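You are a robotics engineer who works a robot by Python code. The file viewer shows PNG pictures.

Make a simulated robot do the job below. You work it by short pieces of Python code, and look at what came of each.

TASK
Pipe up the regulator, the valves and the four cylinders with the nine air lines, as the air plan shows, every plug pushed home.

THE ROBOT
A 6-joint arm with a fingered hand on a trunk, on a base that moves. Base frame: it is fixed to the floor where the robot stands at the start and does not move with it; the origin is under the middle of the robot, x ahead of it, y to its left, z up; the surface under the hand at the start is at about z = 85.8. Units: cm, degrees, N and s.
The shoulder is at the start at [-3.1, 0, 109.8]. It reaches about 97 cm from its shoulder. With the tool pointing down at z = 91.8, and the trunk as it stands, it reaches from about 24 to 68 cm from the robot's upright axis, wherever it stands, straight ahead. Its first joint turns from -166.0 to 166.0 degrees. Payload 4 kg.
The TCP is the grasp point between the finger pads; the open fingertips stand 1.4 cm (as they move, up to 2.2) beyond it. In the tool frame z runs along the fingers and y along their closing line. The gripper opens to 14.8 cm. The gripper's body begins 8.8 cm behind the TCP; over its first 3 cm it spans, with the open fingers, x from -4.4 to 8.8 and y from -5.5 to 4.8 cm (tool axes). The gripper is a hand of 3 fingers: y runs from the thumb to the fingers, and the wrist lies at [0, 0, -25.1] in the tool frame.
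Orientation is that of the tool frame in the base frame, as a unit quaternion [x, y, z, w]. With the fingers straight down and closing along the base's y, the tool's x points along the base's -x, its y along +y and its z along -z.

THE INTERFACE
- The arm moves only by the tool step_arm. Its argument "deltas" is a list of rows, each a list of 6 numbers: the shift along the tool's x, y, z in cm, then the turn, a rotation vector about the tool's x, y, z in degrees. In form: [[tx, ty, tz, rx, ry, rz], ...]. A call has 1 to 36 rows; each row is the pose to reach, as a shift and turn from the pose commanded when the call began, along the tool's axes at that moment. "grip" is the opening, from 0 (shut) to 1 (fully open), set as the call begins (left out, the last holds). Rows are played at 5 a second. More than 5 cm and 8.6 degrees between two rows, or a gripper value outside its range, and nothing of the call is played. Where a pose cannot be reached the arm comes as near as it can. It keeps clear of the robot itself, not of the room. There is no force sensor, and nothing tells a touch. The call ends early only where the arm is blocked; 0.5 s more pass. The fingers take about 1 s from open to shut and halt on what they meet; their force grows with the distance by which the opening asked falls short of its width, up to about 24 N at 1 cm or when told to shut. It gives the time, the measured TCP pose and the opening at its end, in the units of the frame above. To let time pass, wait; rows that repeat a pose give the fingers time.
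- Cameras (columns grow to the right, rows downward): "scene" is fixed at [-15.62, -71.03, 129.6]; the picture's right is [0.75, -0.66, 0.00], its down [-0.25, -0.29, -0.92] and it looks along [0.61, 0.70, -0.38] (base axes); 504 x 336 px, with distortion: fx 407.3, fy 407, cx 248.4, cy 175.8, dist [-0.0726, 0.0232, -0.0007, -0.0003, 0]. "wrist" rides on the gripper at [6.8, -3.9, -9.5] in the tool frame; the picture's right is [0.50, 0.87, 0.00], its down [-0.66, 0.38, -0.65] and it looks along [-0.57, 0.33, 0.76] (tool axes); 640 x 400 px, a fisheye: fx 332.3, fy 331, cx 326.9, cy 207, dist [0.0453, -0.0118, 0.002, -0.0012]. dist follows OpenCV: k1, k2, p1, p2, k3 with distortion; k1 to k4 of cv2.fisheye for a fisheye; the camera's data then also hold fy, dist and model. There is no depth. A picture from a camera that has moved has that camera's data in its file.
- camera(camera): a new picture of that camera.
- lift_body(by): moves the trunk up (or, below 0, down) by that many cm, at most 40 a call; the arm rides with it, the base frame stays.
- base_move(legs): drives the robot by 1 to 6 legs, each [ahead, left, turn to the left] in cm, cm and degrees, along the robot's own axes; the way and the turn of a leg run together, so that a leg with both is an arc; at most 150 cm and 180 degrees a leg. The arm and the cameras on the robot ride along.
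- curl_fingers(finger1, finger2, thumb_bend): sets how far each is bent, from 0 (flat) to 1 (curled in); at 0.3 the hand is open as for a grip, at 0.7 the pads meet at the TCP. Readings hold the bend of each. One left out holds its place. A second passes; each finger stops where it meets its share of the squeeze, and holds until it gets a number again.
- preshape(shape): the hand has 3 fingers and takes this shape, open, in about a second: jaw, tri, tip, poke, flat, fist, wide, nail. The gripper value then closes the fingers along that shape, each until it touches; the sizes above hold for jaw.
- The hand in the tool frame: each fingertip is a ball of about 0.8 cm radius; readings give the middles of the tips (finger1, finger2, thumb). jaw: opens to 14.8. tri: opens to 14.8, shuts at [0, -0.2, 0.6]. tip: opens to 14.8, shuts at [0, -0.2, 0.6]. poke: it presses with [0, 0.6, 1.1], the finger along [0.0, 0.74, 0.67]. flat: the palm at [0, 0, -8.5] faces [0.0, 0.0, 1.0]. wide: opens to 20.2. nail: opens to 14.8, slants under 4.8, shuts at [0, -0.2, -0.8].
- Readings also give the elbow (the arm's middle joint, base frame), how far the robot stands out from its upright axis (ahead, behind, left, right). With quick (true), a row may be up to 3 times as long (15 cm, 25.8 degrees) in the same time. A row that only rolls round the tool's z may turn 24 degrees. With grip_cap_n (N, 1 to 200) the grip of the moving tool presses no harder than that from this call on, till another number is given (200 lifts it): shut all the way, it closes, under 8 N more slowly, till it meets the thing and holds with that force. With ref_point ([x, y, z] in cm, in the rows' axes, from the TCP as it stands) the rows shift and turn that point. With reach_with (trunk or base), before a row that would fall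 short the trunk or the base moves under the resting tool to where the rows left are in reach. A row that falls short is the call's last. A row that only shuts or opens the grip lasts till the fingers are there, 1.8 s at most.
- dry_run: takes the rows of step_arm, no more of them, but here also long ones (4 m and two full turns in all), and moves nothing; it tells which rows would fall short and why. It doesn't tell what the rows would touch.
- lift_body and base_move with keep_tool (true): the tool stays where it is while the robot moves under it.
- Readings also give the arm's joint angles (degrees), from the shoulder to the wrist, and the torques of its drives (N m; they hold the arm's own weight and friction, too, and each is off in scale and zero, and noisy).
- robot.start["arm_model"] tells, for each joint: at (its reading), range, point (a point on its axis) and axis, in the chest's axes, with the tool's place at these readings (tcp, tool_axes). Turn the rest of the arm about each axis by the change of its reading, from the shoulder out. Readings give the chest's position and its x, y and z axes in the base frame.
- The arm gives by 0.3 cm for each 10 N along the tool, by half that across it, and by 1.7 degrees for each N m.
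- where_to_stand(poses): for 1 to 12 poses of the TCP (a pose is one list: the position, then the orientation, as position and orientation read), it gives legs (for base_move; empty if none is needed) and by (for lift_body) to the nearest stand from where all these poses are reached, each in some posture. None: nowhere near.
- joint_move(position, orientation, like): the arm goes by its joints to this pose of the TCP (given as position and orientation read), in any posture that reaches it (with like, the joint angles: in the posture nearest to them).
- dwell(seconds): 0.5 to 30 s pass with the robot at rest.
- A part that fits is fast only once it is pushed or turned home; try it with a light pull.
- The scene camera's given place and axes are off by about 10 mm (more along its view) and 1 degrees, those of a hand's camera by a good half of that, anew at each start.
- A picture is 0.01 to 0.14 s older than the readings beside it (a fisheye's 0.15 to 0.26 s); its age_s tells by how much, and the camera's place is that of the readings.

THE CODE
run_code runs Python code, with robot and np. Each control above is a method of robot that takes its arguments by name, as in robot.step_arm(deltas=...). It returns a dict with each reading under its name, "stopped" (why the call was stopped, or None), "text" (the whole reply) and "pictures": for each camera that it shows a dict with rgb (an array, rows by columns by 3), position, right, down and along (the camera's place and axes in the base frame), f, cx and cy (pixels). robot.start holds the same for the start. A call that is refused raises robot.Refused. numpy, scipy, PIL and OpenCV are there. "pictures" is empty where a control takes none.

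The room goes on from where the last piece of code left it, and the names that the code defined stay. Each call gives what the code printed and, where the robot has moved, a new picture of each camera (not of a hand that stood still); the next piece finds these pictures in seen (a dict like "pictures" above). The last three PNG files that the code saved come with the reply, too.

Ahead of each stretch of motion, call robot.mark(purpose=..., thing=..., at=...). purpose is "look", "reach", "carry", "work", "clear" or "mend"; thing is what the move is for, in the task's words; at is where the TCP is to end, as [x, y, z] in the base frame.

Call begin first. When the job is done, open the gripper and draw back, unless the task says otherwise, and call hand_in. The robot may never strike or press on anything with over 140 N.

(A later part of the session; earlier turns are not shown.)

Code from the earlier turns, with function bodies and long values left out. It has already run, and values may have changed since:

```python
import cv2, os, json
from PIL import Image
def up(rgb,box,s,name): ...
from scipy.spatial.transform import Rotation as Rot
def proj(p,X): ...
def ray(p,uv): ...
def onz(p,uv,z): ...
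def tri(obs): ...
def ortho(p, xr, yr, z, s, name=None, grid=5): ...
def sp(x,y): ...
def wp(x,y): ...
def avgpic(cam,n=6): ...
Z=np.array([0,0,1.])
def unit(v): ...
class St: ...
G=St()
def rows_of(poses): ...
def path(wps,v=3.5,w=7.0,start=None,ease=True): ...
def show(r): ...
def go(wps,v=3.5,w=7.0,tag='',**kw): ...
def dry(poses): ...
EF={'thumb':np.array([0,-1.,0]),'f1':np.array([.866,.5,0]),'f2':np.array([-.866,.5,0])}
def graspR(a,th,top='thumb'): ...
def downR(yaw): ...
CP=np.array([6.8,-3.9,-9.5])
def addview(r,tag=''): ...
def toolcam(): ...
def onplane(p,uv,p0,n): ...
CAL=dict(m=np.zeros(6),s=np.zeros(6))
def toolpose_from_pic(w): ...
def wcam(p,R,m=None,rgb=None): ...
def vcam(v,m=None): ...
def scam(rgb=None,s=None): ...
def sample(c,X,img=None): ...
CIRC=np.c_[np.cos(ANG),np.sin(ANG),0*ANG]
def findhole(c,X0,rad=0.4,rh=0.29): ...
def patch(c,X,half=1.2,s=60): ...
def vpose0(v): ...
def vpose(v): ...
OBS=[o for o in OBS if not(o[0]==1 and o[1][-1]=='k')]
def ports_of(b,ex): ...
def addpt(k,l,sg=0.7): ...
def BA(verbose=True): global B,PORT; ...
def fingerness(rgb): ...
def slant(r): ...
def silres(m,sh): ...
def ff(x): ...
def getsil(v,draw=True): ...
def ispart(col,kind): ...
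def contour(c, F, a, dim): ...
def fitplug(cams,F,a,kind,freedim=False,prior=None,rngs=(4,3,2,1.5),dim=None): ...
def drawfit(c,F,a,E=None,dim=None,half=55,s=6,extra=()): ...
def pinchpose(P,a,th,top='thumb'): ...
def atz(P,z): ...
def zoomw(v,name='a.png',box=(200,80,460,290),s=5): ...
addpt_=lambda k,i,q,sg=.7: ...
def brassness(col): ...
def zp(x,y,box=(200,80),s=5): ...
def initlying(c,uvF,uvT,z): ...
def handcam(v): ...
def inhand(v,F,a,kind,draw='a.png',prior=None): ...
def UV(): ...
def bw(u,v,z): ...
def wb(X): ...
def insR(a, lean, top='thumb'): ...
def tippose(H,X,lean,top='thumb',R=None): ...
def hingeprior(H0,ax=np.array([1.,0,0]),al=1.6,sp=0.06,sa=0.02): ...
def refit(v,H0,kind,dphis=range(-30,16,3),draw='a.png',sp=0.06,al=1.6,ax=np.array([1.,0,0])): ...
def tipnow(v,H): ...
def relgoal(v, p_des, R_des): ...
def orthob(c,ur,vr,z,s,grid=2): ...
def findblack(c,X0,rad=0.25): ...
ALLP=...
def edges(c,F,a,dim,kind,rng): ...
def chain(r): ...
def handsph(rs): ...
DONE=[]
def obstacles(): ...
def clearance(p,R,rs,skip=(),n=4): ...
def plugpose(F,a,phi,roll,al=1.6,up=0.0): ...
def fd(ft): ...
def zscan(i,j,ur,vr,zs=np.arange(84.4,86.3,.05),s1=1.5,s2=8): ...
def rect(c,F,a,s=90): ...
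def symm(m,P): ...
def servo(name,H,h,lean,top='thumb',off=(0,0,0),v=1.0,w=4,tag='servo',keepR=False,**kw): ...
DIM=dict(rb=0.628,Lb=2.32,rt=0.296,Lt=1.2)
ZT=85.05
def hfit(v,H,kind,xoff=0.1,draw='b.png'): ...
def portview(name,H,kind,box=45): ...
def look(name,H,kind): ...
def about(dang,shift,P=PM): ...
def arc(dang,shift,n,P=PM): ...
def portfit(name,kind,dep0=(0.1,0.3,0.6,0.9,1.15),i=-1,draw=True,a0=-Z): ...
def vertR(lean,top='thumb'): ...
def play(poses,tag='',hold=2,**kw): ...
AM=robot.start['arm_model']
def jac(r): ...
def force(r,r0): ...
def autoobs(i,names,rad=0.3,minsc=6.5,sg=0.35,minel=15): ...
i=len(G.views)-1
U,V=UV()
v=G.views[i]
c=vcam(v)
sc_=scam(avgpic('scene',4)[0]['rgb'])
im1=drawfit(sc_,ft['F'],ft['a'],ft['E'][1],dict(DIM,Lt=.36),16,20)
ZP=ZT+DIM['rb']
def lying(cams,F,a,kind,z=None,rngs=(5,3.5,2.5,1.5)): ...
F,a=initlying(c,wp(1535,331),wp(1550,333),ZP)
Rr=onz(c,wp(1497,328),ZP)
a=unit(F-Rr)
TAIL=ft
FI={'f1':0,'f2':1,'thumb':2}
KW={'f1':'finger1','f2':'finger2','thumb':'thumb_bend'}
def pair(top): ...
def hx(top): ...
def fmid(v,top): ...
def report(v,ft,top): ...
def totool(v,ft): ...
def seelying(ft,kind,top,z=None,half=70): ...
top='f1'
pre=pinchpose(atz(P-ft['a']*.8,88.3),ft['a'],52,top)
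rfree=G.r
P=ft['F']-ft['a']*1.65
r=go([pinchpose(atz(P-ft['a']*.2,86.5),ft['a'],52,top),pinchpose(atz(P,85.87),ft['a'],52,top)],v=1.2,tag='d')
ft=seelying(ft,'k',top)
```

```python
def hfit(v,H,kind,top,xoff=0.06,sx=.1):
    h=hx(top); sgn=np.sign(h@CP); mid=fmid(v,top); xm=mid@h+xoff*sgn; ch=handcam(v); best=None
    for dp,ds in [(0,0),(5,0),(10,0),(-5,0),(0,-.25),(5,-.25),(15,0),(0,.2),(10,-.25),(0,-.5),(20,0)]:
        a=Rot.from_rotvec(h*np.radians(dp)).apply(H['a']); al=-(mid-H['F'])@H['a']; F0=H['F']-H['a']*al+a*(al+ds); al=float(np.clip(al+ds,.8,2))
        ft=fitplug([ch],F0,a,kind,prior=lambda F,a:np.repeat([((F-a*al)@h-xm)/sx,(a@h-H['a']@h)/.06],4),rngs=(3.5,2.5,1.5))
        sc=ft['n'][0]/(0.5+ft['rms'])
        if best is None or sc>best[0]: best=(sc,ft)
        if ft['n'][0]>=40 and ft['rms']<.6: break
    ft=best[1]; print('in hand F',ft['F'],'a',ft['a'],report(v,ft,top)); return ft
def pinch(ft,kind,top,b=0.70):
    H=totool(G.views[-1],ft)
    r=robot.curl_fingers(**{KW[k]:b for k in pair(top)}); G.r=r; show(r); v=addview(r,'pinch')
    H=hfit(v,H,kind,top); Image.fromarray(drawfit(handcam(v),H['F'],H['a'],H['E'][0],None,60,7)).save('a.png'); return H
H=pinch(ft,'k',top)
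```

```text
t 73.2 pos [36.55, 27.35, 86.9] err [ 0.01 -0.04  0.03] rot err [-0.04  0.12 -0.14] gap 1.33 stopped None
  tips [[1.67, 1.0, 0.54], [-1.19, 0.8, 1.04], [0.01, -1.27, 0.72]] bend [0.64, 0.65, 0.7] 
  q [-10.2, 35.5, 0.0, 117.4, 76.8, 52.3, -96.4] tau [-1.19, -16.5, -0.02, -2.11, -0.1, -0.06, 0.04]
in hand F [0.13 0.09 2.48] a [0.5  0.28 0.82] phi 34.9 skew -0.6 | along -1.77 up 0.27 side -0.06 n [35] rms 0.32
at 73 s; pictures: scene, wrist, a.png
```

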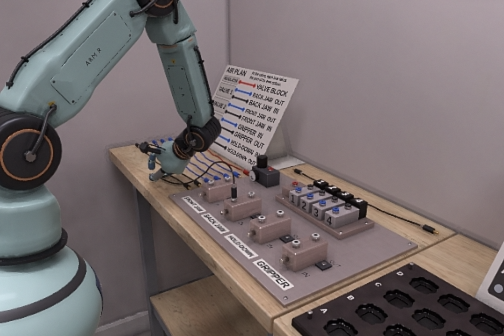

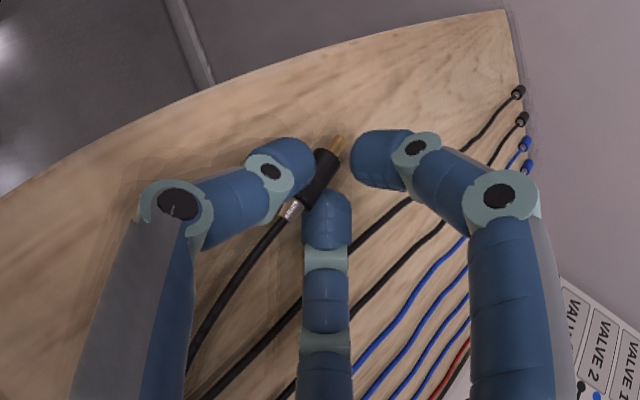

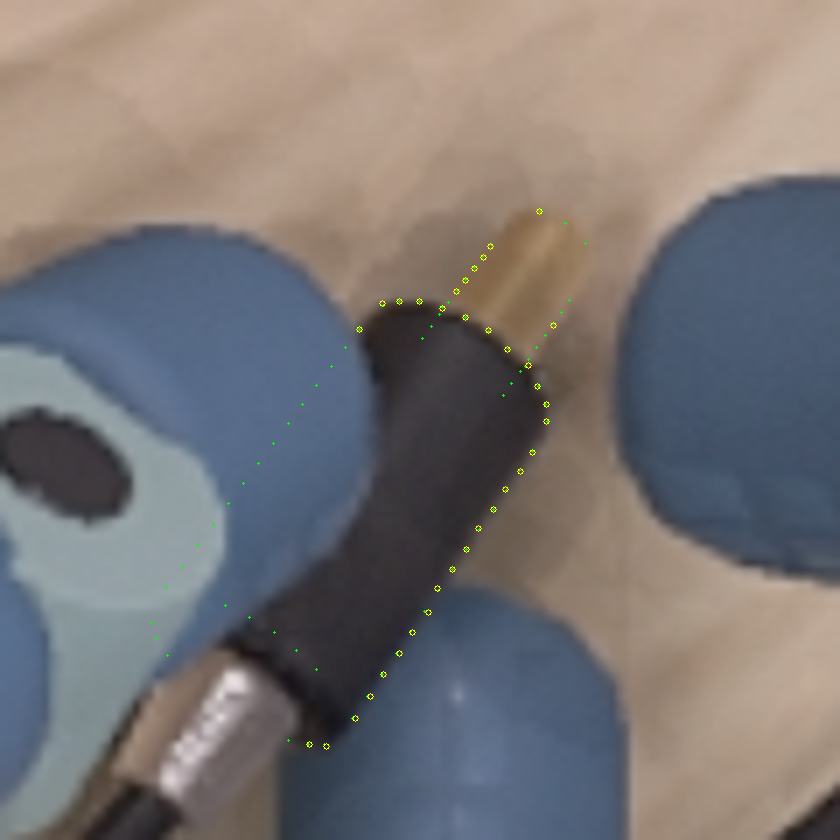

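```python
def hd(h): return U*np.cos(np.radians(h))+V*np.sin(np.radians(h))
def hposes(L,top): return [pinchpose(bw(u,v,z),hd(h),th,top) for u,v,z,h,th in L]
def rs_of(top,rt=2.0,rp=1.45): return [rt if k==top else rp for k in FI]
def Hphi(phi,top,al=1.65):
    e=unit(EF[top]); a=Z*np.cos(np.radians(phi))+e*np.sin(np.radians(phi)); return dict(F=-e*.85+Z*.85+a*al,a=a)
def leanscan(name,top,phi=46,hs=range(-180,180,20),dep=.3):
    for h in hs:
        p,R=tippose(Hphi(phi,top),PORT[name]-Z*dep,hd(h),top); pv,Rv=PORT[name]+Z*2.0,vertR(hd(h),top)
        print(h,clearance(p,R,rs_of(top),skip=('c_'+name,),n=2),'| chuck',clearance(pv,Rv,[1.9]*3,skip=('c_'+name,),n=1))
leanscan('v1k',top,hs=range(-160,-40,10))
wps=[(G.p+Z*1.5,G.R)]+hposes([(34,29,93,105,30),(42,17,100,50,0),(47,5,101,-20,-20),(54,-3,98,-70,-38)],top)+[tippose(Hphi(46,top),PORT['v1k']+Z*2,hd(-100),top)]
pp=path(wps); print(len(pp)); print(dry(pp[::2]+[pp[-1]]))
```

```text
-160 [(-0.15, 'f1.2', 'c_v1b'), (0.52, 'f1.1', 'V1')] | chuck [(0.55, 'th.2', 'sol1')]
-150 [(0.26, 'f1.2', 'c_v1b'), (0.27, 'f1.1', 'c_v2b')] | chuck [(0.51, 'th.2', 'sol1')]
-140 [(-0.19, 'f1.1', 'c_v2b'), (0.52, 'f1.1', 'V2')] | chuck [(0.5, 'th.2', 'sol1')]
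-130 [(-0.42, 'f1.1', 'c_v2b'), (0.52, 'f1.1', 'V2')] | chuck [(0.5, 'th.2', 'sol1')]
-120 [(-0.14, 'f1.1', 'c_v2b'), (0.46, 'f1.2', 'c_v2k')] | chuck [(0.5, 'th.2', 'sol1')]
-110 [(-0.09, 'f1.2', 'c_v2k'), (0.42, 'f1.1', 'c_v2b')] | chuck [(0.5, 'th.2', 'sol1')]
-100 [(-0.48, 'f1.1', 'c_v2k'), (0.52, 'f1.1', 'V2')] | chuck [(0.5, 'th.2', 'sol1')]
-90 [(-0.5, 'f1.1', 'c_v2k'), (0.52, 'f1.1', 'V2')] | chuck [(0.51, 'th.2', 'sol1')]
-80 [(-0.48, 'f1.1', 'c_v2k'), (0.13, 'f1.1', 'sol2')] | chuck [(0.55, 'th.2', 'sol1')]
-70 [(-0.45, 'f1.1', 'sol2'), (-0.09, 'f1.2', 'c_v2k')] | chuck [(0.63, 'th.2', 'sol1')]
-60 [(-0.56, 'f1.1', 'sol2'), (0.21, 'f1.2', 'sol1')] | chuck [(0.77, 'th.2', 'sol1')]
-50 [(-1.7, 'wrist', 'wall'), (-0.56, 'f1.1', 'sol2')] | chuck [(0.63, 'f1.2', 'sol1')]
36
would fall short: row 17, 18, 19 (row 17: joint 6 at its end (1 is at the shoulder); short by 0.4 cm and 74.0 degrees; another posture of the arm reaches the last pose; with reach_with the robot looks for a place from which the rows are in reach)
fingertips at the last pose, as now bent (base frame): [[54.7, -15.7, 93.8], [54.2, -13.3, 95.3], [56.3, -14.2, 95.5]]
at 73 s; pictures: scene, wrist
```

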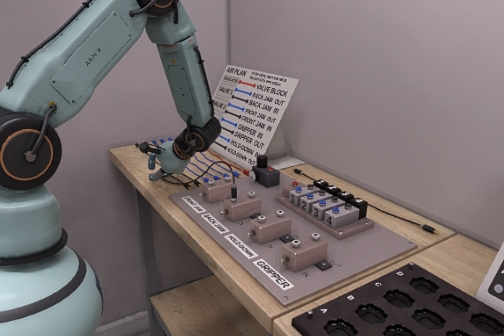

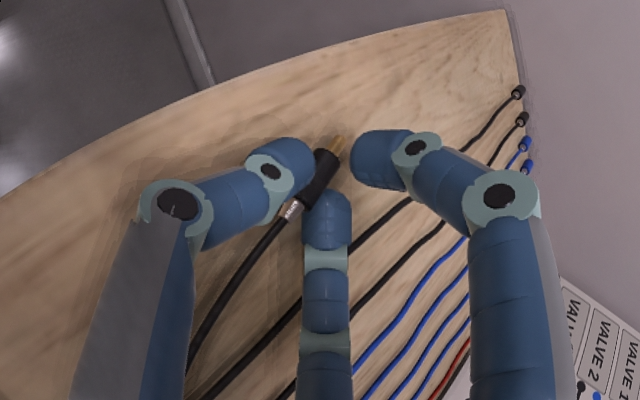

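```python
AXS=[unit(a) if np.linalg.norm(a)>.5 else None for a in AM['axis']]; PTS=np.array(AM['point']); Q0=np.array(AM['at']); RNG=np.array(AM['range'])
TA=np.array(AM['tool_axes']).T
def fk(q,r):
    Rm=np.eye(3); t=np.zeros(3); ax=[];pt=[]
    for j in range(7):
        if AXS[j] is None: ax.append(np.zeros(3)); pt.append(np.zeros(3)); continue
        ax.append(Rm@AXS[j]); pt.append(Rm@PTS[j]+t)
        Rj=Rot.from_rotvec(AXS[j]*np.radians(q[j]-Q0[j])).as_matrix(); t=Rm@(PTS[j]-Rj@PTS[j])+t; Rm=Rm@Rj
    C=np.array(r['chest axes']).T; tcp=Rm@np.array(AM['tcp'])+t
    J=np.array([np.r_[C@np.cross(a,tcp-o),C@a*20] for a,o in zip(ax,pt)]).T
    return C@tcp+np.array(r['chest position']),Rot.from_matrix(C@Rm@TA),J,[C@o+np.array(r['chest position']) for o in pt]
def ikpath(poses,q=None,r=None):
    r=r or G.r; q=np.array(r['joint angles'] if q is None else q,float); out=[]
    for p,R in poses:
        for it in range(30):
            pp,RR,J,_=fk(q,r); e=np.r_[p-pp,(R*RR.inv()).as_rotvec()*20]
            if np.linalg.norm(e)<.02: break
            dq=np.degrees(J.T@np.linalg.solve(J@J.T+np.eye(6)*.3,e)); q=q+dq*min(1,15/np.abs(dq).max())
        out.append(np.r_[q,np.linalg.norm(e)])
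    return np.array(out)
def chk(poses,q=None,rs=(2,2,2),skip=('table','board'),verbose=True):
    Q=ikpath(poses,q); mar=np.minimum(Q[:,:7]-RNG[:,0],RNG[:,1]-Q[:,:7]); mar[:,2]=99
    cl=min((clearance(p,R,rs,skip,1)[0],j) for j,(p,R) in enumerate(poses))
    if verbose: print('rows',len(poses),'end q',np.round(Q[-1,:7]),'min margin',np.round(mar.min(0)),'min q6 %.0f'%np.abs(Q[:,5]).min(),'max step %.0f'%(np.abs(np.diff(Q[:,:7],axis=0)).max() if len(Q)>1 else 0),'err %.2f'%Q[:,7].max(),'clear',cl)
    return Q
print(fk(G.r['joint angles'],G.r)[0],G.r['position'])
for hl in (-150,-112):
    wps=[(G.p+Z*1.5,G.R)]+hposes([(34,29,93,105,30),(41,18,100,50,5),(46,7,101,-30,3),(51,-1,100,-95,-8)],top)+[tippose(Hphi(46,top),PORT['v1k']+Z*2,hd(hl),top)]
    Q=chk(path(wps),rs=rs_of(top)); chk(path([(PORT['v1k']+Z*3,vertR(hd(hl),top))],start=wps[-1]),Q[-1,:7])
```

```text
[36.67 27.22 87.  ] [36.55, 27.35, 86.9]
rows 44 end q [ 27.  24.   0. 115.  94.  35. 111.] min margin [137.  85.  99.  28.  70.  56.  29.] min q6 35 max step 13 err 0.02 clear ((2.13, 'f1.1', 'c_v2b'), 43)
rows 8 end q [ 13.  35.   0.  78.   2.  58. 205.] min margin [138.  83.  99.  34.  78.  57. -33.] min q6 29 max step 20 err 0.01 clear ((1.5, 'th.2', 'sol1'), 7)
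rows 40 end q [ 32.  37.   0.  88.  59.  65. 114.] min margin [132.  81.  99.  28.  89.  50.  32.] min q6 39 max step 13 err 0.02 clear ((1.98, 'f1.1', 'c_v2k'), 39)
rows 8 end q [ 13.  35.   0.  78.   2.  58. 167.] min margin [133.  82.  99.  59. 109.  53.   5.] min q6 54 max step 9 err 0.00 clear ((1.5, 'th.2', 'sol1'), 7)
at 73 s; pictures: none, as the robot has not moved
```

```python
robot.mark(purpose='carry',thing='black air line, second plug, to valve 1 black port',at=list(map(float,np.round(PORT['v1k']+Z*3,1))))
wps=[(G.p+Z*1.5,G.R)]+hposes([(34,29,93,105,30),(41,18,100,50,5),(46,7,101,-30,3),(51,-1,99.5,-95,-10)],top)
r=go(wps,tag='carry')
v=G.views[-1]; H=hfit(v,H,'k',top); Image.fromarray(drawfit(handcam(v),H['F'],H['a'],H['E'][0],None,60,7)).save('a.png')
up(v['s']['rgb'],(150,110,350,250),6,'b.png')
```

```text
t 80.7 pos [49.94, -10.32, 99.9] err [ 0.03 -0.04 -0.05] rot err [-0.01  0.05  0.02] gap 1.42 stopped None
  tips [[1.67, 1.0, 0.54], [-1.07, 0.57, 1.0], [0.0, -1.36, 0.91]] bend [0.64, 0.65, 0.7] 
  q [16.5, 22.8, 0.0, 90.9, 14.5, 59.0, 140.4] tau [0.51, -19.35, 0.04, -6.62, 0.07, -0.06, 0.03]
t 81.0 pos [49.95, -10.31, 99.9] err [ 0.04 -0.03 -0.05] rot err [-0.08 -0.04  0.01] gap 1.42 stopped None
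  tips [[1.67, 1.0, 0.54], [-1.07, 0.57, 1.0], [0.0, -1.36, 0.91]] bend [0.64, 0.65, 0.7] 
  q [16.5, 22.8, 0.0, 90.9, 14.5, 58.9, 140.4] tau [0.73, -19.54, -0.16, -6.79, 0.09, -0.06, -0.03]
in hand F [ 0.12 -0.13  2.58] a [0.5  0.26 0.83] phi 34.0 skew -1.6 | along -1.74 up 0.33 side -0.05 n [32] rms 0.58
at 81 s; pictures: scene, wrist, a.png, b.png
```

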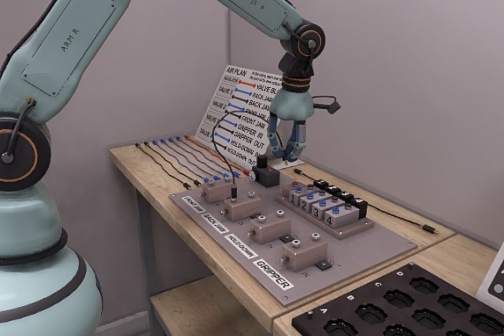

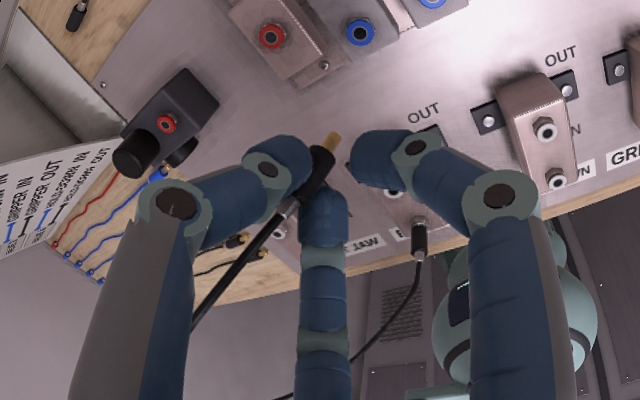

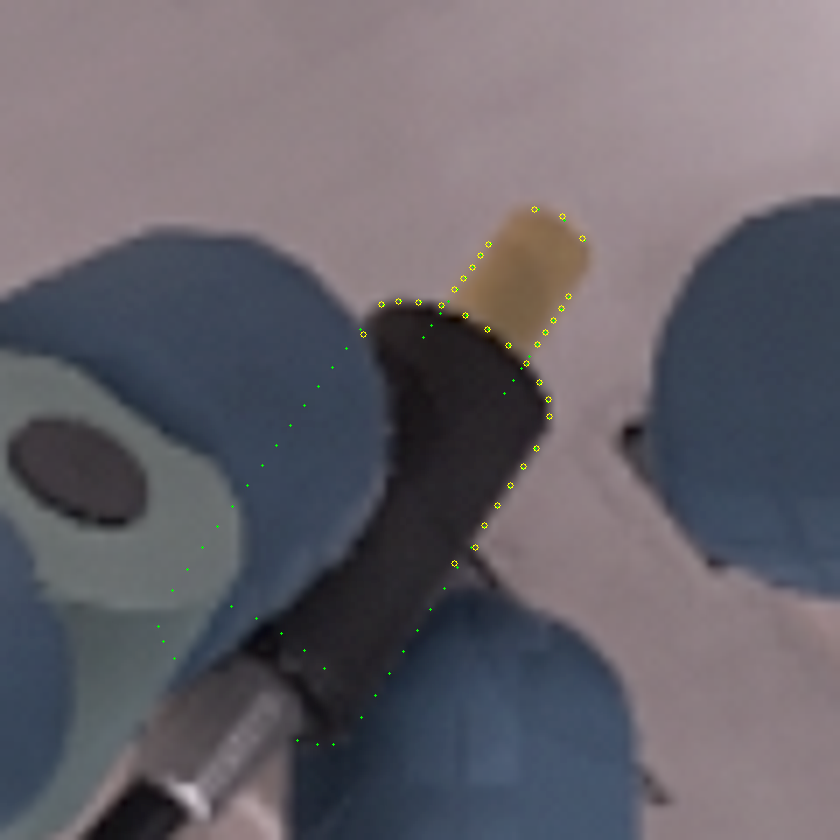

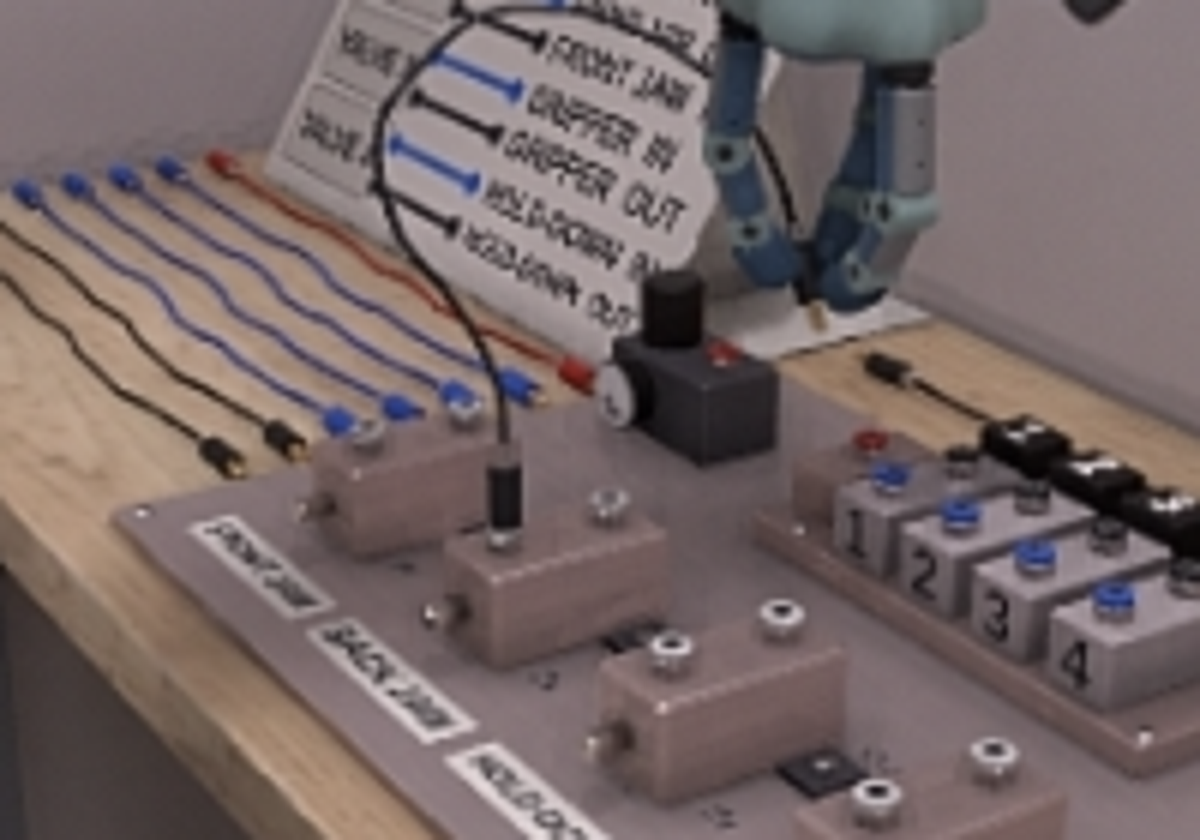

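```python
import inspect
def look(name,H,kind,top,ba=True):
    i=len(G.views)-1
    if ba:
        t=autoobs(i,[k for k in ALLP if k not in DONE],.25,minel=12); BA(False); Image.fromarray(t).save('c.png')
    H=hfit(G.views[i],H,kind,top); portview(name,H,kind); return H
i=len(G.views)-1; v=G.views[i]; print(v['tag'],i)
t=autoobs(i,[k for k in ALLP if k not in DONE],.3,minel=12); Image.fromarray(t).save('c.png')
print([o[1] for o in OBS if o[0]==i])
up(v['w']['rgb'],(0,0,640,400),2,'a.png'); up(v['s']['rgb'],(0,0,504,336),2.5,'b.png')
```

```text
carry 51
['HDin', 'HDout', 'v1b', 'reg', 'vb']
at 81 s; pictures: c.png, a.png, b.png
```

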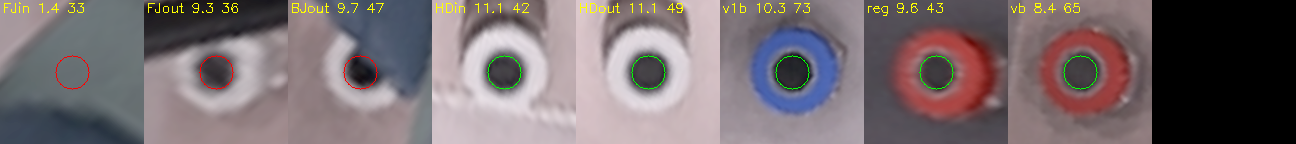

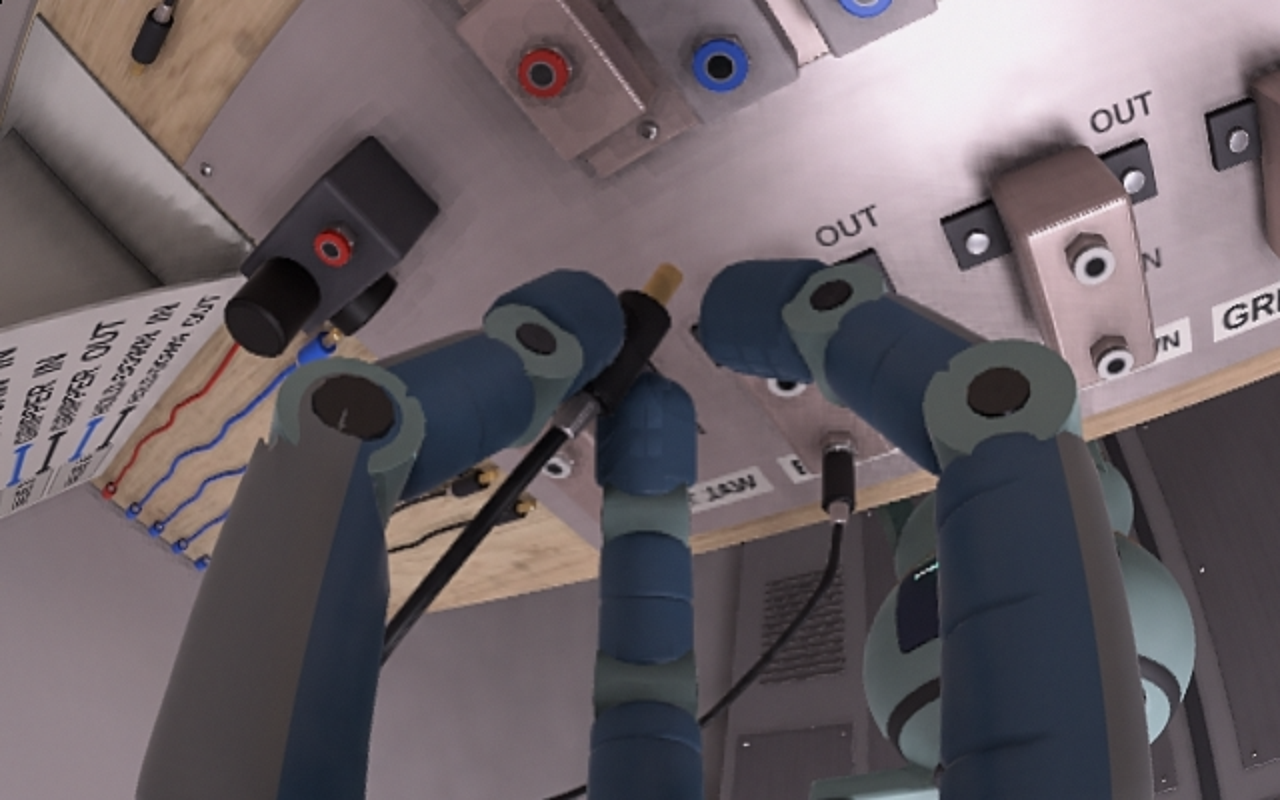

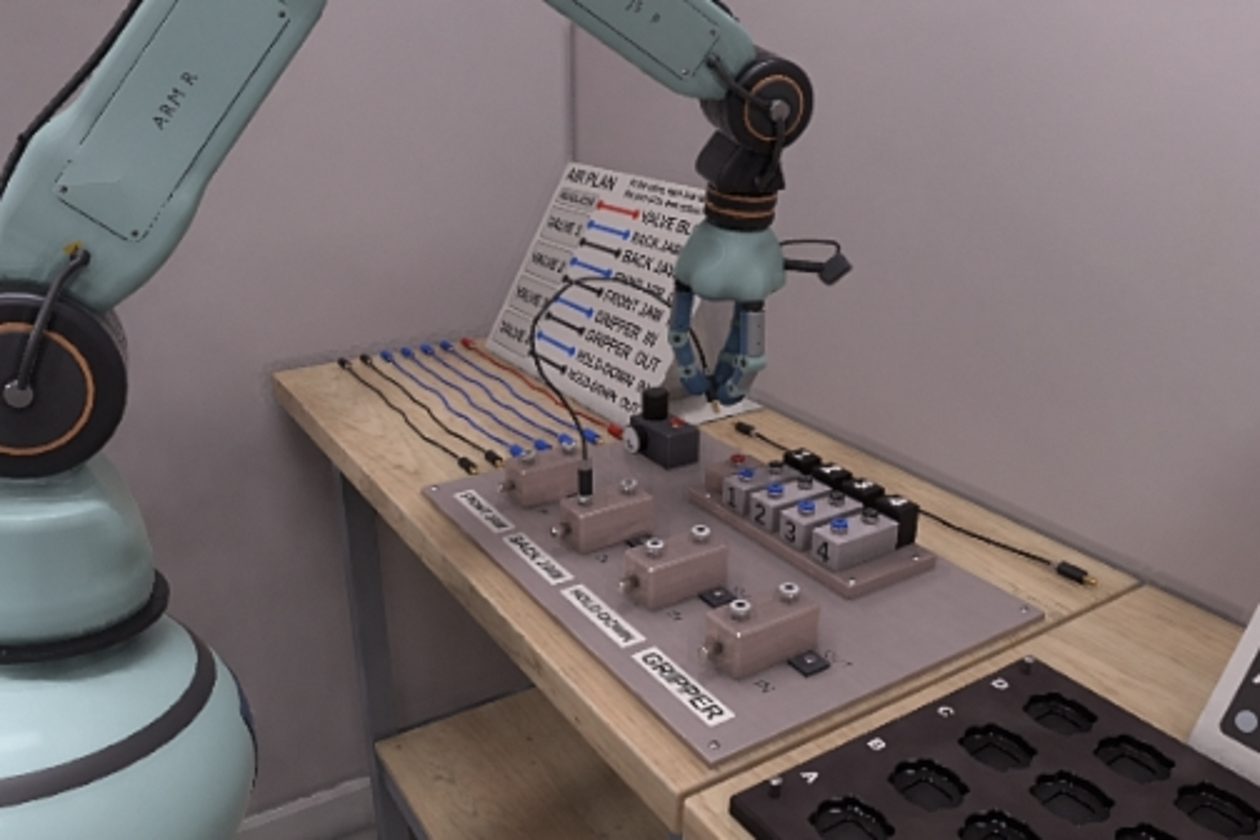

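```python
BA(False); U,V=UV(); print(CAL['m'], G.views[51]['d']); print({k:np.round(wb(PORT[k]),2).tolist() for k in ALLP})
top='f1'
H=hfit(G.views[-1],H,'k',top)
leanscan('v1k',top,phi=34,hs=range(-160,-50,15))
for L in (-110,-100):
    wps=[tippose(H,PORT['v1k']+Z*4,hd(L),top),tippose(H,PORT['v1k']+Z*1.5,hd(L),top)]
    Q=chk(path(wps),rs=rs_of(top))
    chk(path([(PORT['v1k']+Z*3.15,vertR(hd(L),top))],start=wps[-1]),q=Q[-1,:7],rs=rs_of(top))
```

```text
[-0.25  0.24  0.31 -0.16 -0.1  -0.2 ] [-0.03 -0.01 -0.03 -0.01  0.05 -0.04]
{'FJin': [37.98, 10.81, 90.77], 'FJout': [42.59, 10.81, 90.77], 'BJin': [37.98, -0.4, 90.77], 'BJout': [42.59, -0.4, 90.77], 'HDin': [37.98, -11.61, 90.77], 'HDout': [42.59, -11.61, 90.77], 'GRin': [37.98, -22.82, 90.77], 'GRout': [42.59, -22.82, 90.77], 'v1b': [53.31, -4.22, 90.86], 'v1k': [56.91, -4.22, 90.86], 'v2b': [53.31, -8.42, 90.86], 'v2k': [56.91, -8.42, 90.86], 'v3b': [53.31, -12.62, 90.86], 'v3k': [56.91, -12.62, 90.86], 'v4b': [53.31, -16.81, 90.86], 'v4k': [56.91, -16.81, 90.86], 'reg': [55.73, 10.7, 90.66], 'vb': [55.71, 0.19, 90.26]}
in hand F [ 0.11 -0.14  2.51] a [0.5  0.26 0.83] phi 33.9 skew -1.5 | along -1.68 up 0.29 side -0.06 n [31] rms 0.46
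-160 [(0.43, 'f1.2', 'c_v1b'), (1.35, 'f1.2', 'V1')] | chuck [(0.55, 'th.2', 'sol1')]
-145 [(0.7, 'f1.1', 'c_v2b'), (0.87, 'f1.2', 'c_v1b')] | chuck [(0.51, 'th.2', 'sol1')]
-130 [(0.45, 'f1.1', 'c_v2b'), (1.34, 'f1.2', 'c_v2k')] | chuck [(0.51, 'th.2', 'sol1')]
-115 [(0.7, 'f1.2', 'c_v2k'), (0.76, 'f1.1', 'c_v2b')] | chuck [(0.51, 'th.2', 'sol1')]
-100 [(0.38, 'f1.2', 'c_v2k'), (1.36, 'f1.2', 'V2')] | chuck [(0.51, 'th.2', 'sol1')]
-85 [(0.38, 'f1.2', 'c_v2k'), (0.96, 'f1.1', 'sol2')] | chuck [(0.53, 'th.2', 'sol1')]
-70 [(0.42, 'f1.1', 'sol2'), (0.54, 'f1.2', 'c_v2k')] | chuck [(0.62, 'th.2', 'sol1')]
-55 [(0.33, 'f1.2', 'sol2'), (0.47, 'f1.2', 'sol1')] | chuck [(0.68, 'f1.2', 'sol1')]
rows 6 end q [ 29.  36.   0.  84.  44.  63. 126.] min margin [135.  82.  99.  58. 120.  50.  34.] min q6 60 max step 7 err 0.00 clear ((2.48, 'f1.2', 'c_v2k'), 5)
rows 6 end q [ 13.  35.   0.  78.   2.  58. 165.] min margin [137.  83.  99.  63. 124.  54.   7.] min q6 56 max step 9 err 0.00 clear ((1.68, 'th.2', 'sol1'), 5)
rows 6 end q [ 28.  39.   0.  77.  40.  70. 122.] min margin [136.  79.  99.  59. 124.  44.  35.] min q6 61 max step 6 err 0.02 clear ((2.41, 'f1.2', 'c_v2k'), 5)
rows 6 end q [ 13.  35.   0.  78.   2.  58. 155.] min margin [137.  80.  99.  68. 127.  47.  17.] min q6 58 max step 8 err 0.00 clear ((1.69, 'th.2', 'sol1'), 5)
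at 81 s; pictures: none, as the robot has not moved
```

```python
L=-112
wps=[tippose(H,PORT['v1k']+Z*4.5+bw(-.8,.4,0),hd(L),top),tippose(H,PORT['v1k']+Z*1.3,hd(L),top)]
robot.mark(purpose='carry',thing='black air line plug to valve 1',at=wps[-1][0].tolist())
r=go(wps,v=2.8,w=6,tag='hover v1k',hold=3)
H=look('v1k',H,'k',top); zoomw(G.views[-1],'b.png')
```

```text
t 83.3 pos [54.52, -14.79, 95.4] err [-0.11 -0.1  -0.06] rot err [-0.02  0.06  0.11] gap 1.42 stopped None
  tips [[1.67, 1.0, 0.54], [-1.07, 0.57, 1.0], [0.0, -1.36, 0.91]] bend [0.64, 0.65, 0.7] 
  q [28.8, 35.1, 0.0, 85.3, 44.8, 61.0, 126.6] tau [1.63, -21.91, -0.03, -6.65, 0.43, 0.16, 0.05]
in hand F [ 0.11 -0.14  2.49] a [0.49 0.25 0.83] phi 33.6 skew -1.5 | along -1.66 up 0.28 side -0.06 n [30] rms 0.33
tip-port (u,v,z) [-0.11 -0.08  1.28] axis [ 0.  0. -1.] tilt 0.3
at 83 s; pictures: scene, wrist, c.png, a.png, b.png
```

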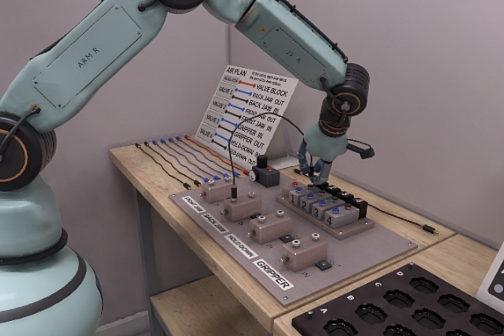

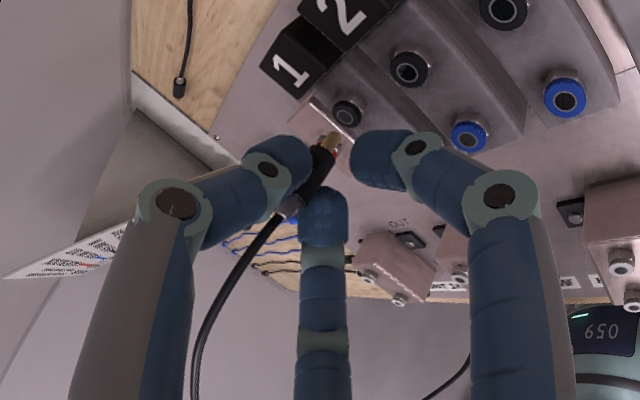

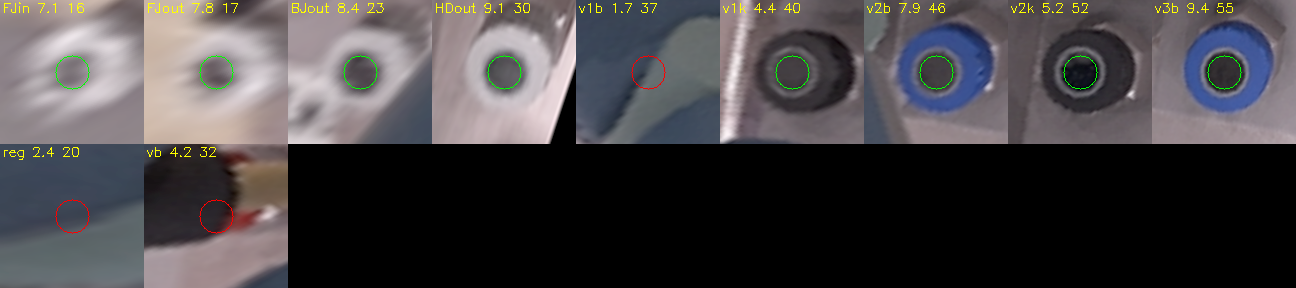

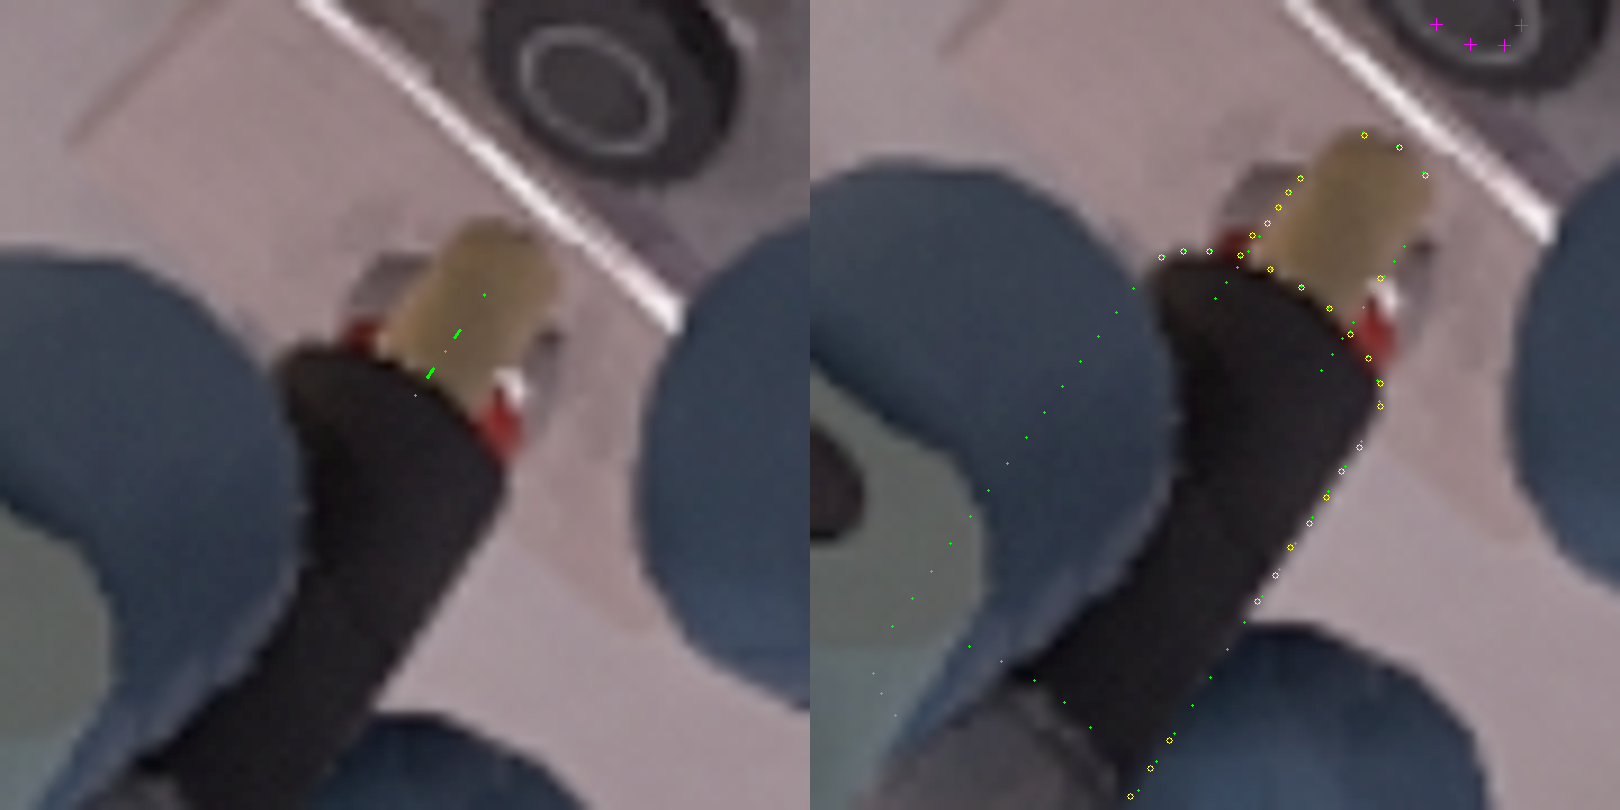

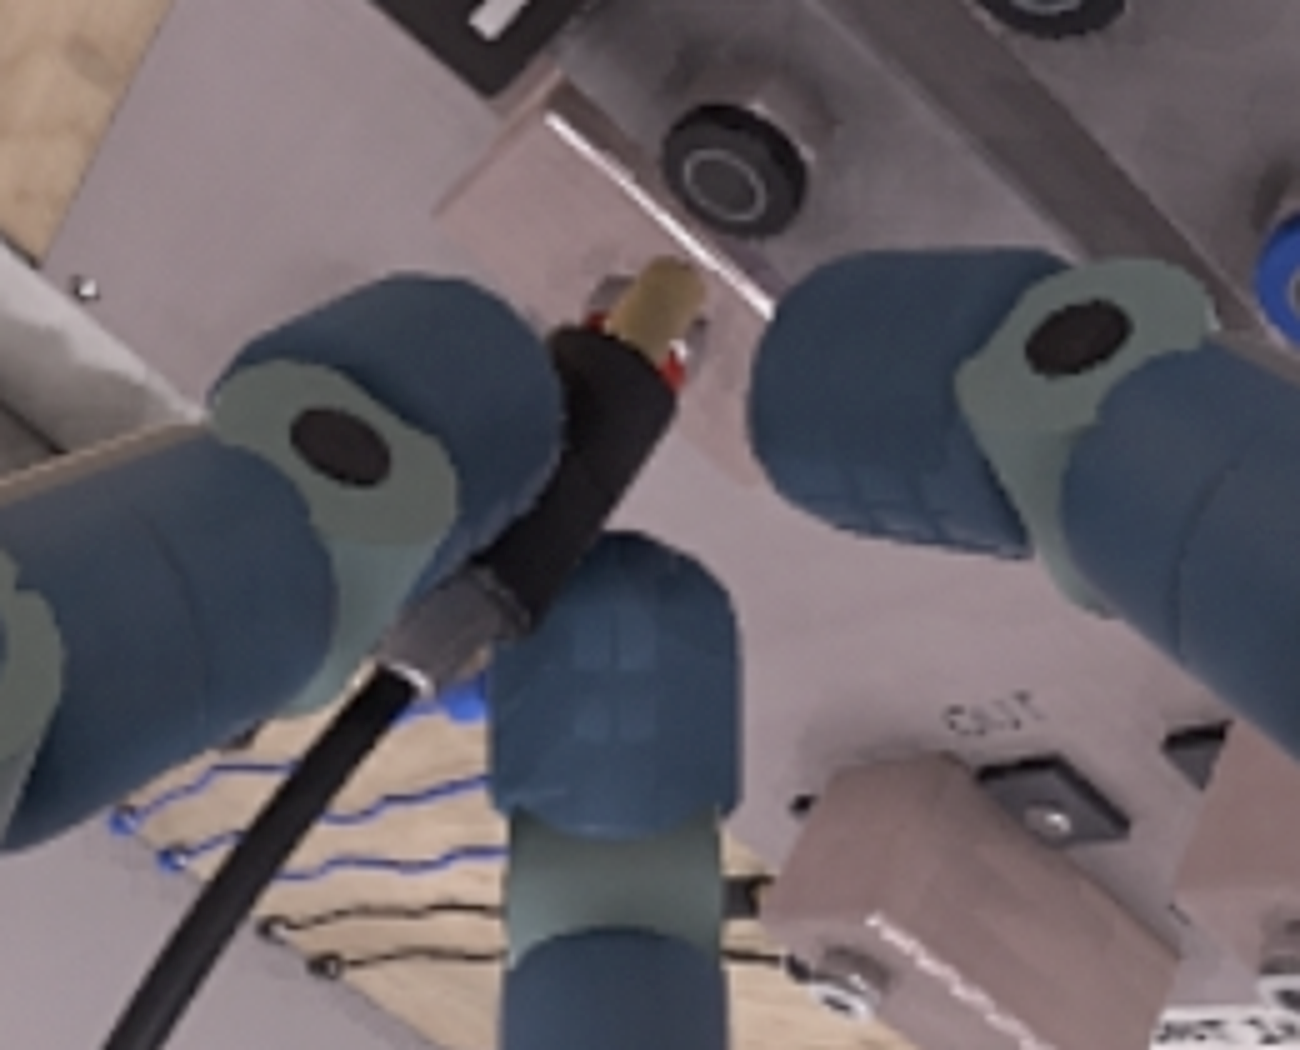

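```python
rfree=G.r
robot.mark(purpose='work',thing='black air line plug into valve 1',at=tippose(H,PORT['v1k']-Z*.3,hd(L),top)[0].tolist())
r=servo('v1k',H,-0.12,hd(L),top,v=.6,keepR=True,hold=3)
print(force(G.r,rfree)); H=look('v1k',H,'k',top); zoomw(G.views[-1],'b.png')
```

```text
t 84.8 pos [54.89, -14.69, 94.05] err [ 0.14 -0.06 -0.01] rot err [-0.02  0.06  0.11] gap 1.42 stopped None
  tips [[1.67, 1.0, 0.54], [-1.07, 0.57, 1.0], [0.0, -1.36, 0.91]] bend [0.64, 0.65, 0.7] 
  q [28.5, 36.5, 0.0, 85.2, 45.4, 60.0, 125.8] tau [1.57, -21.95, -0.07, -6.11, 0.4, 0.05, 0.03]
[-0.21 -0.06  0.79]
in hand F [ 0.05 -0.07  2.5 ] a [0.48 0.3  0.82] phi 34.7 skew 1.0 | along -1.65 up 0.33 side -0.04 n [34] rms 0.82
tip-port (u,v,z) [ 0.    0.11 -0.12] axis [-0.05  0.   -1.  ] tilt 2.7
at 85 s; pictures: scene, wrist, c.png, a.png, b.png
```

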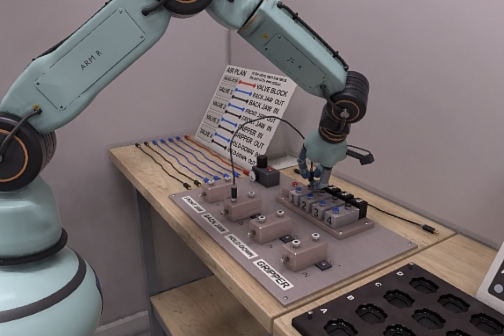

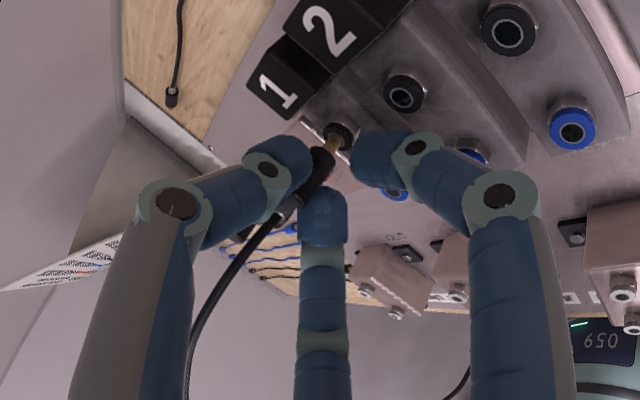

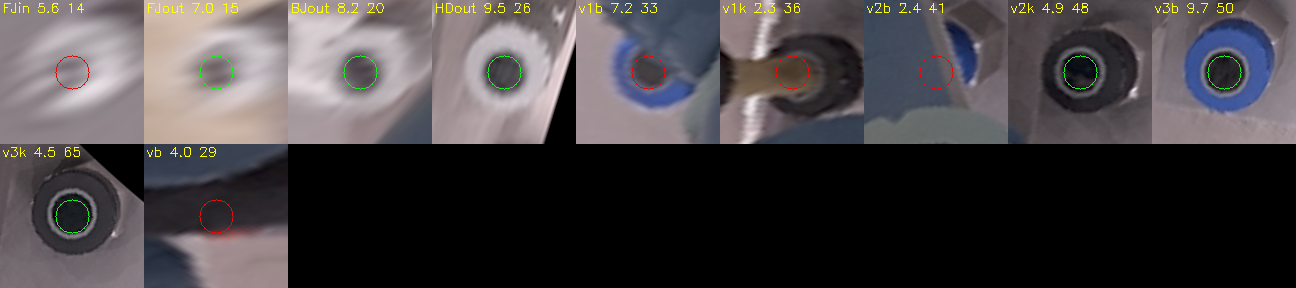

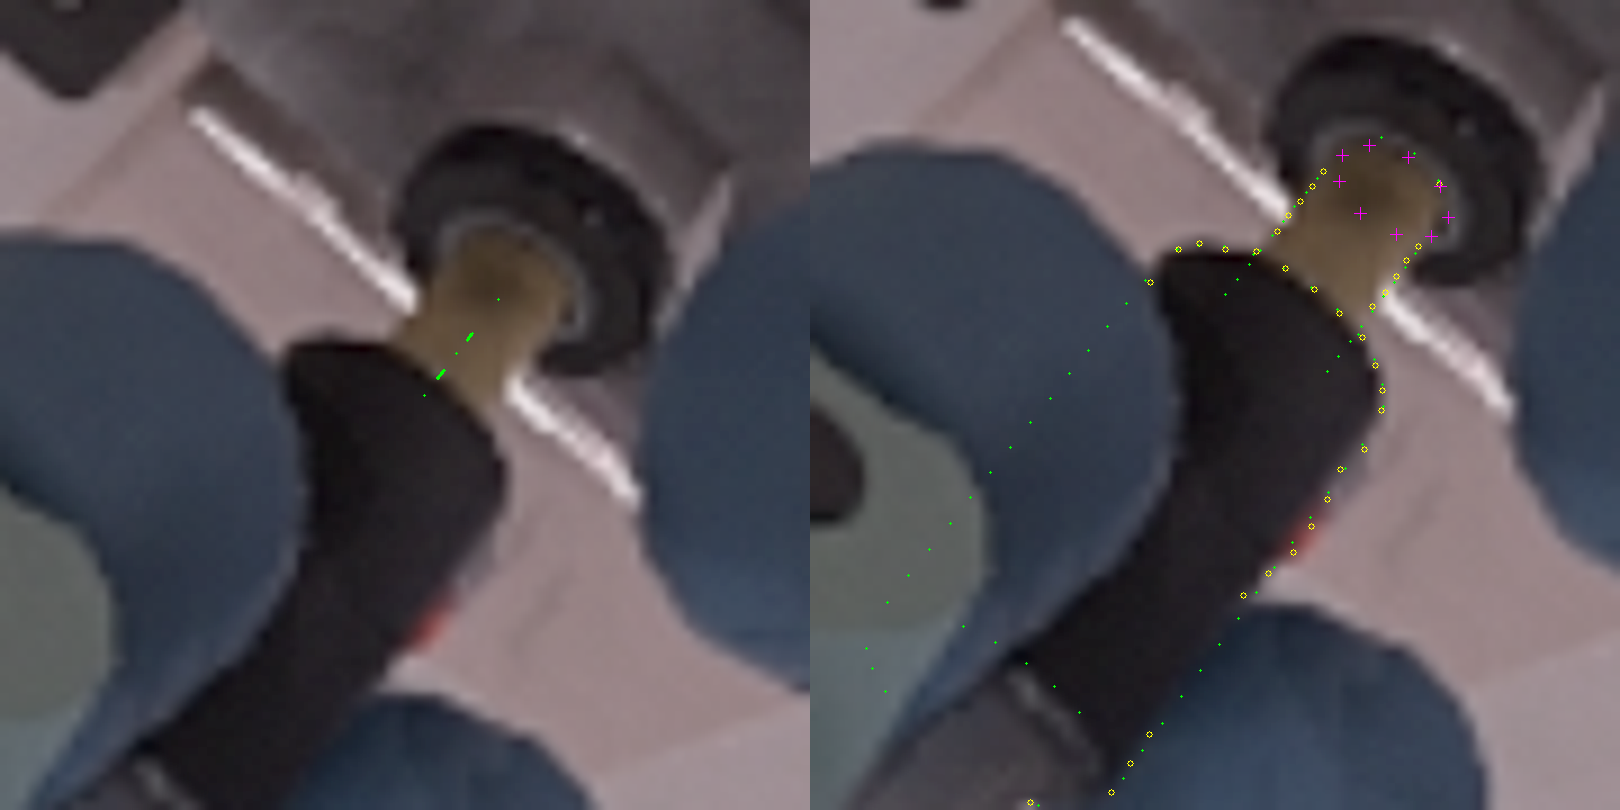

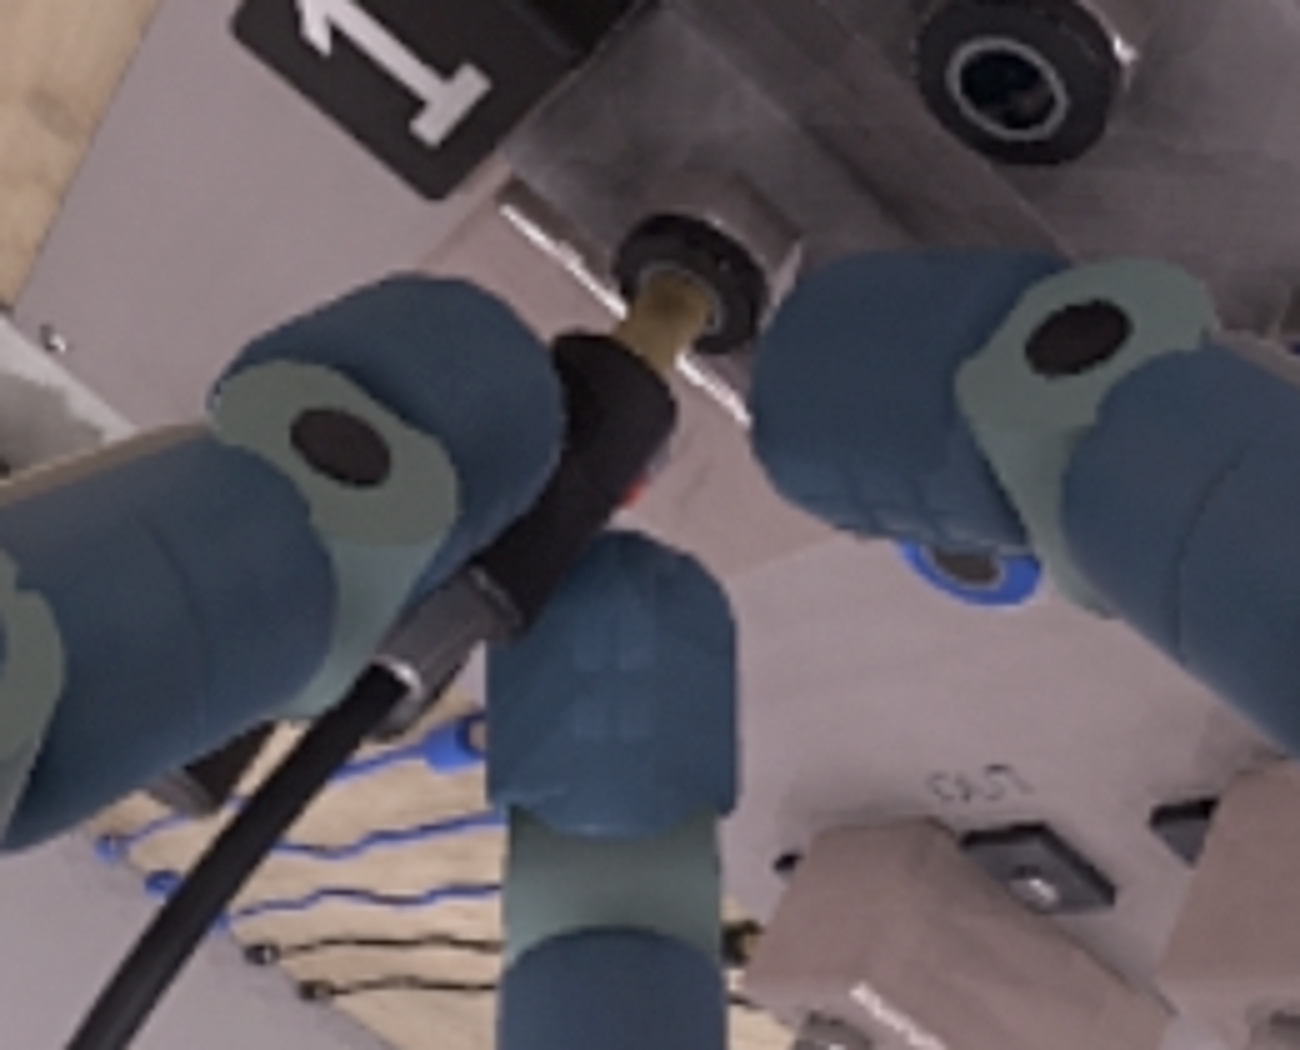

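```python
r=go([(G.p+bw(-.02,-.04,-.25),G.R)],v=.15,tag='in',hold=3)
print(force(G.r,rfree)); H=look('v1k',H,'k',top,ba=False); ft=portfit('v1k','k'); zoomw(G.views[-1],'b.png')
```

```text
t 86.1 pos [54.7, -14.79, 93.88] err [-0.02 -0.13  0.07] rot err [-0.02  0.06  0.11] gap 1.42 stopped None
  tips [[1.67, 1.0, 0.54], [-1.1, 0.57, 1.0], [0.0, -1.36, 0.91]] bend [0.64, 0.65, 0.7] 
  q [28.5, 36.7, 0.0, 85.3, 45.6, 59.8, 125.5] tau [1.44, -20.58, 0.12, -5.48, 0.15, -0.02, -0.02]
[ 0.01 -0.19  2.94]
in hand F [ 0.04 -0.13  2.42] a [0.47 0.3  0.83] phi 34.1 skew 1.2 | along -1.57 up 0.29 side -0.10 n [31] rms 0.51
tip-port (u,v,z) [-0.05  0.04 -0.23] axis [-0.05  0.01 -1.  ] tilt 2.7
gap 1.04 axis [-0.06  0.05 -1.  ] tilt 4.5 at port [-0.03 -0.01] [29] rms 0.48 sd [0.01 0.04 0.03 0.02 0.01] | tool F [ 0.08 -0.17  2.31] [0.44 0.31 0.84]
at 86 s; pictures: scene, wrist, a.png, b.png
```

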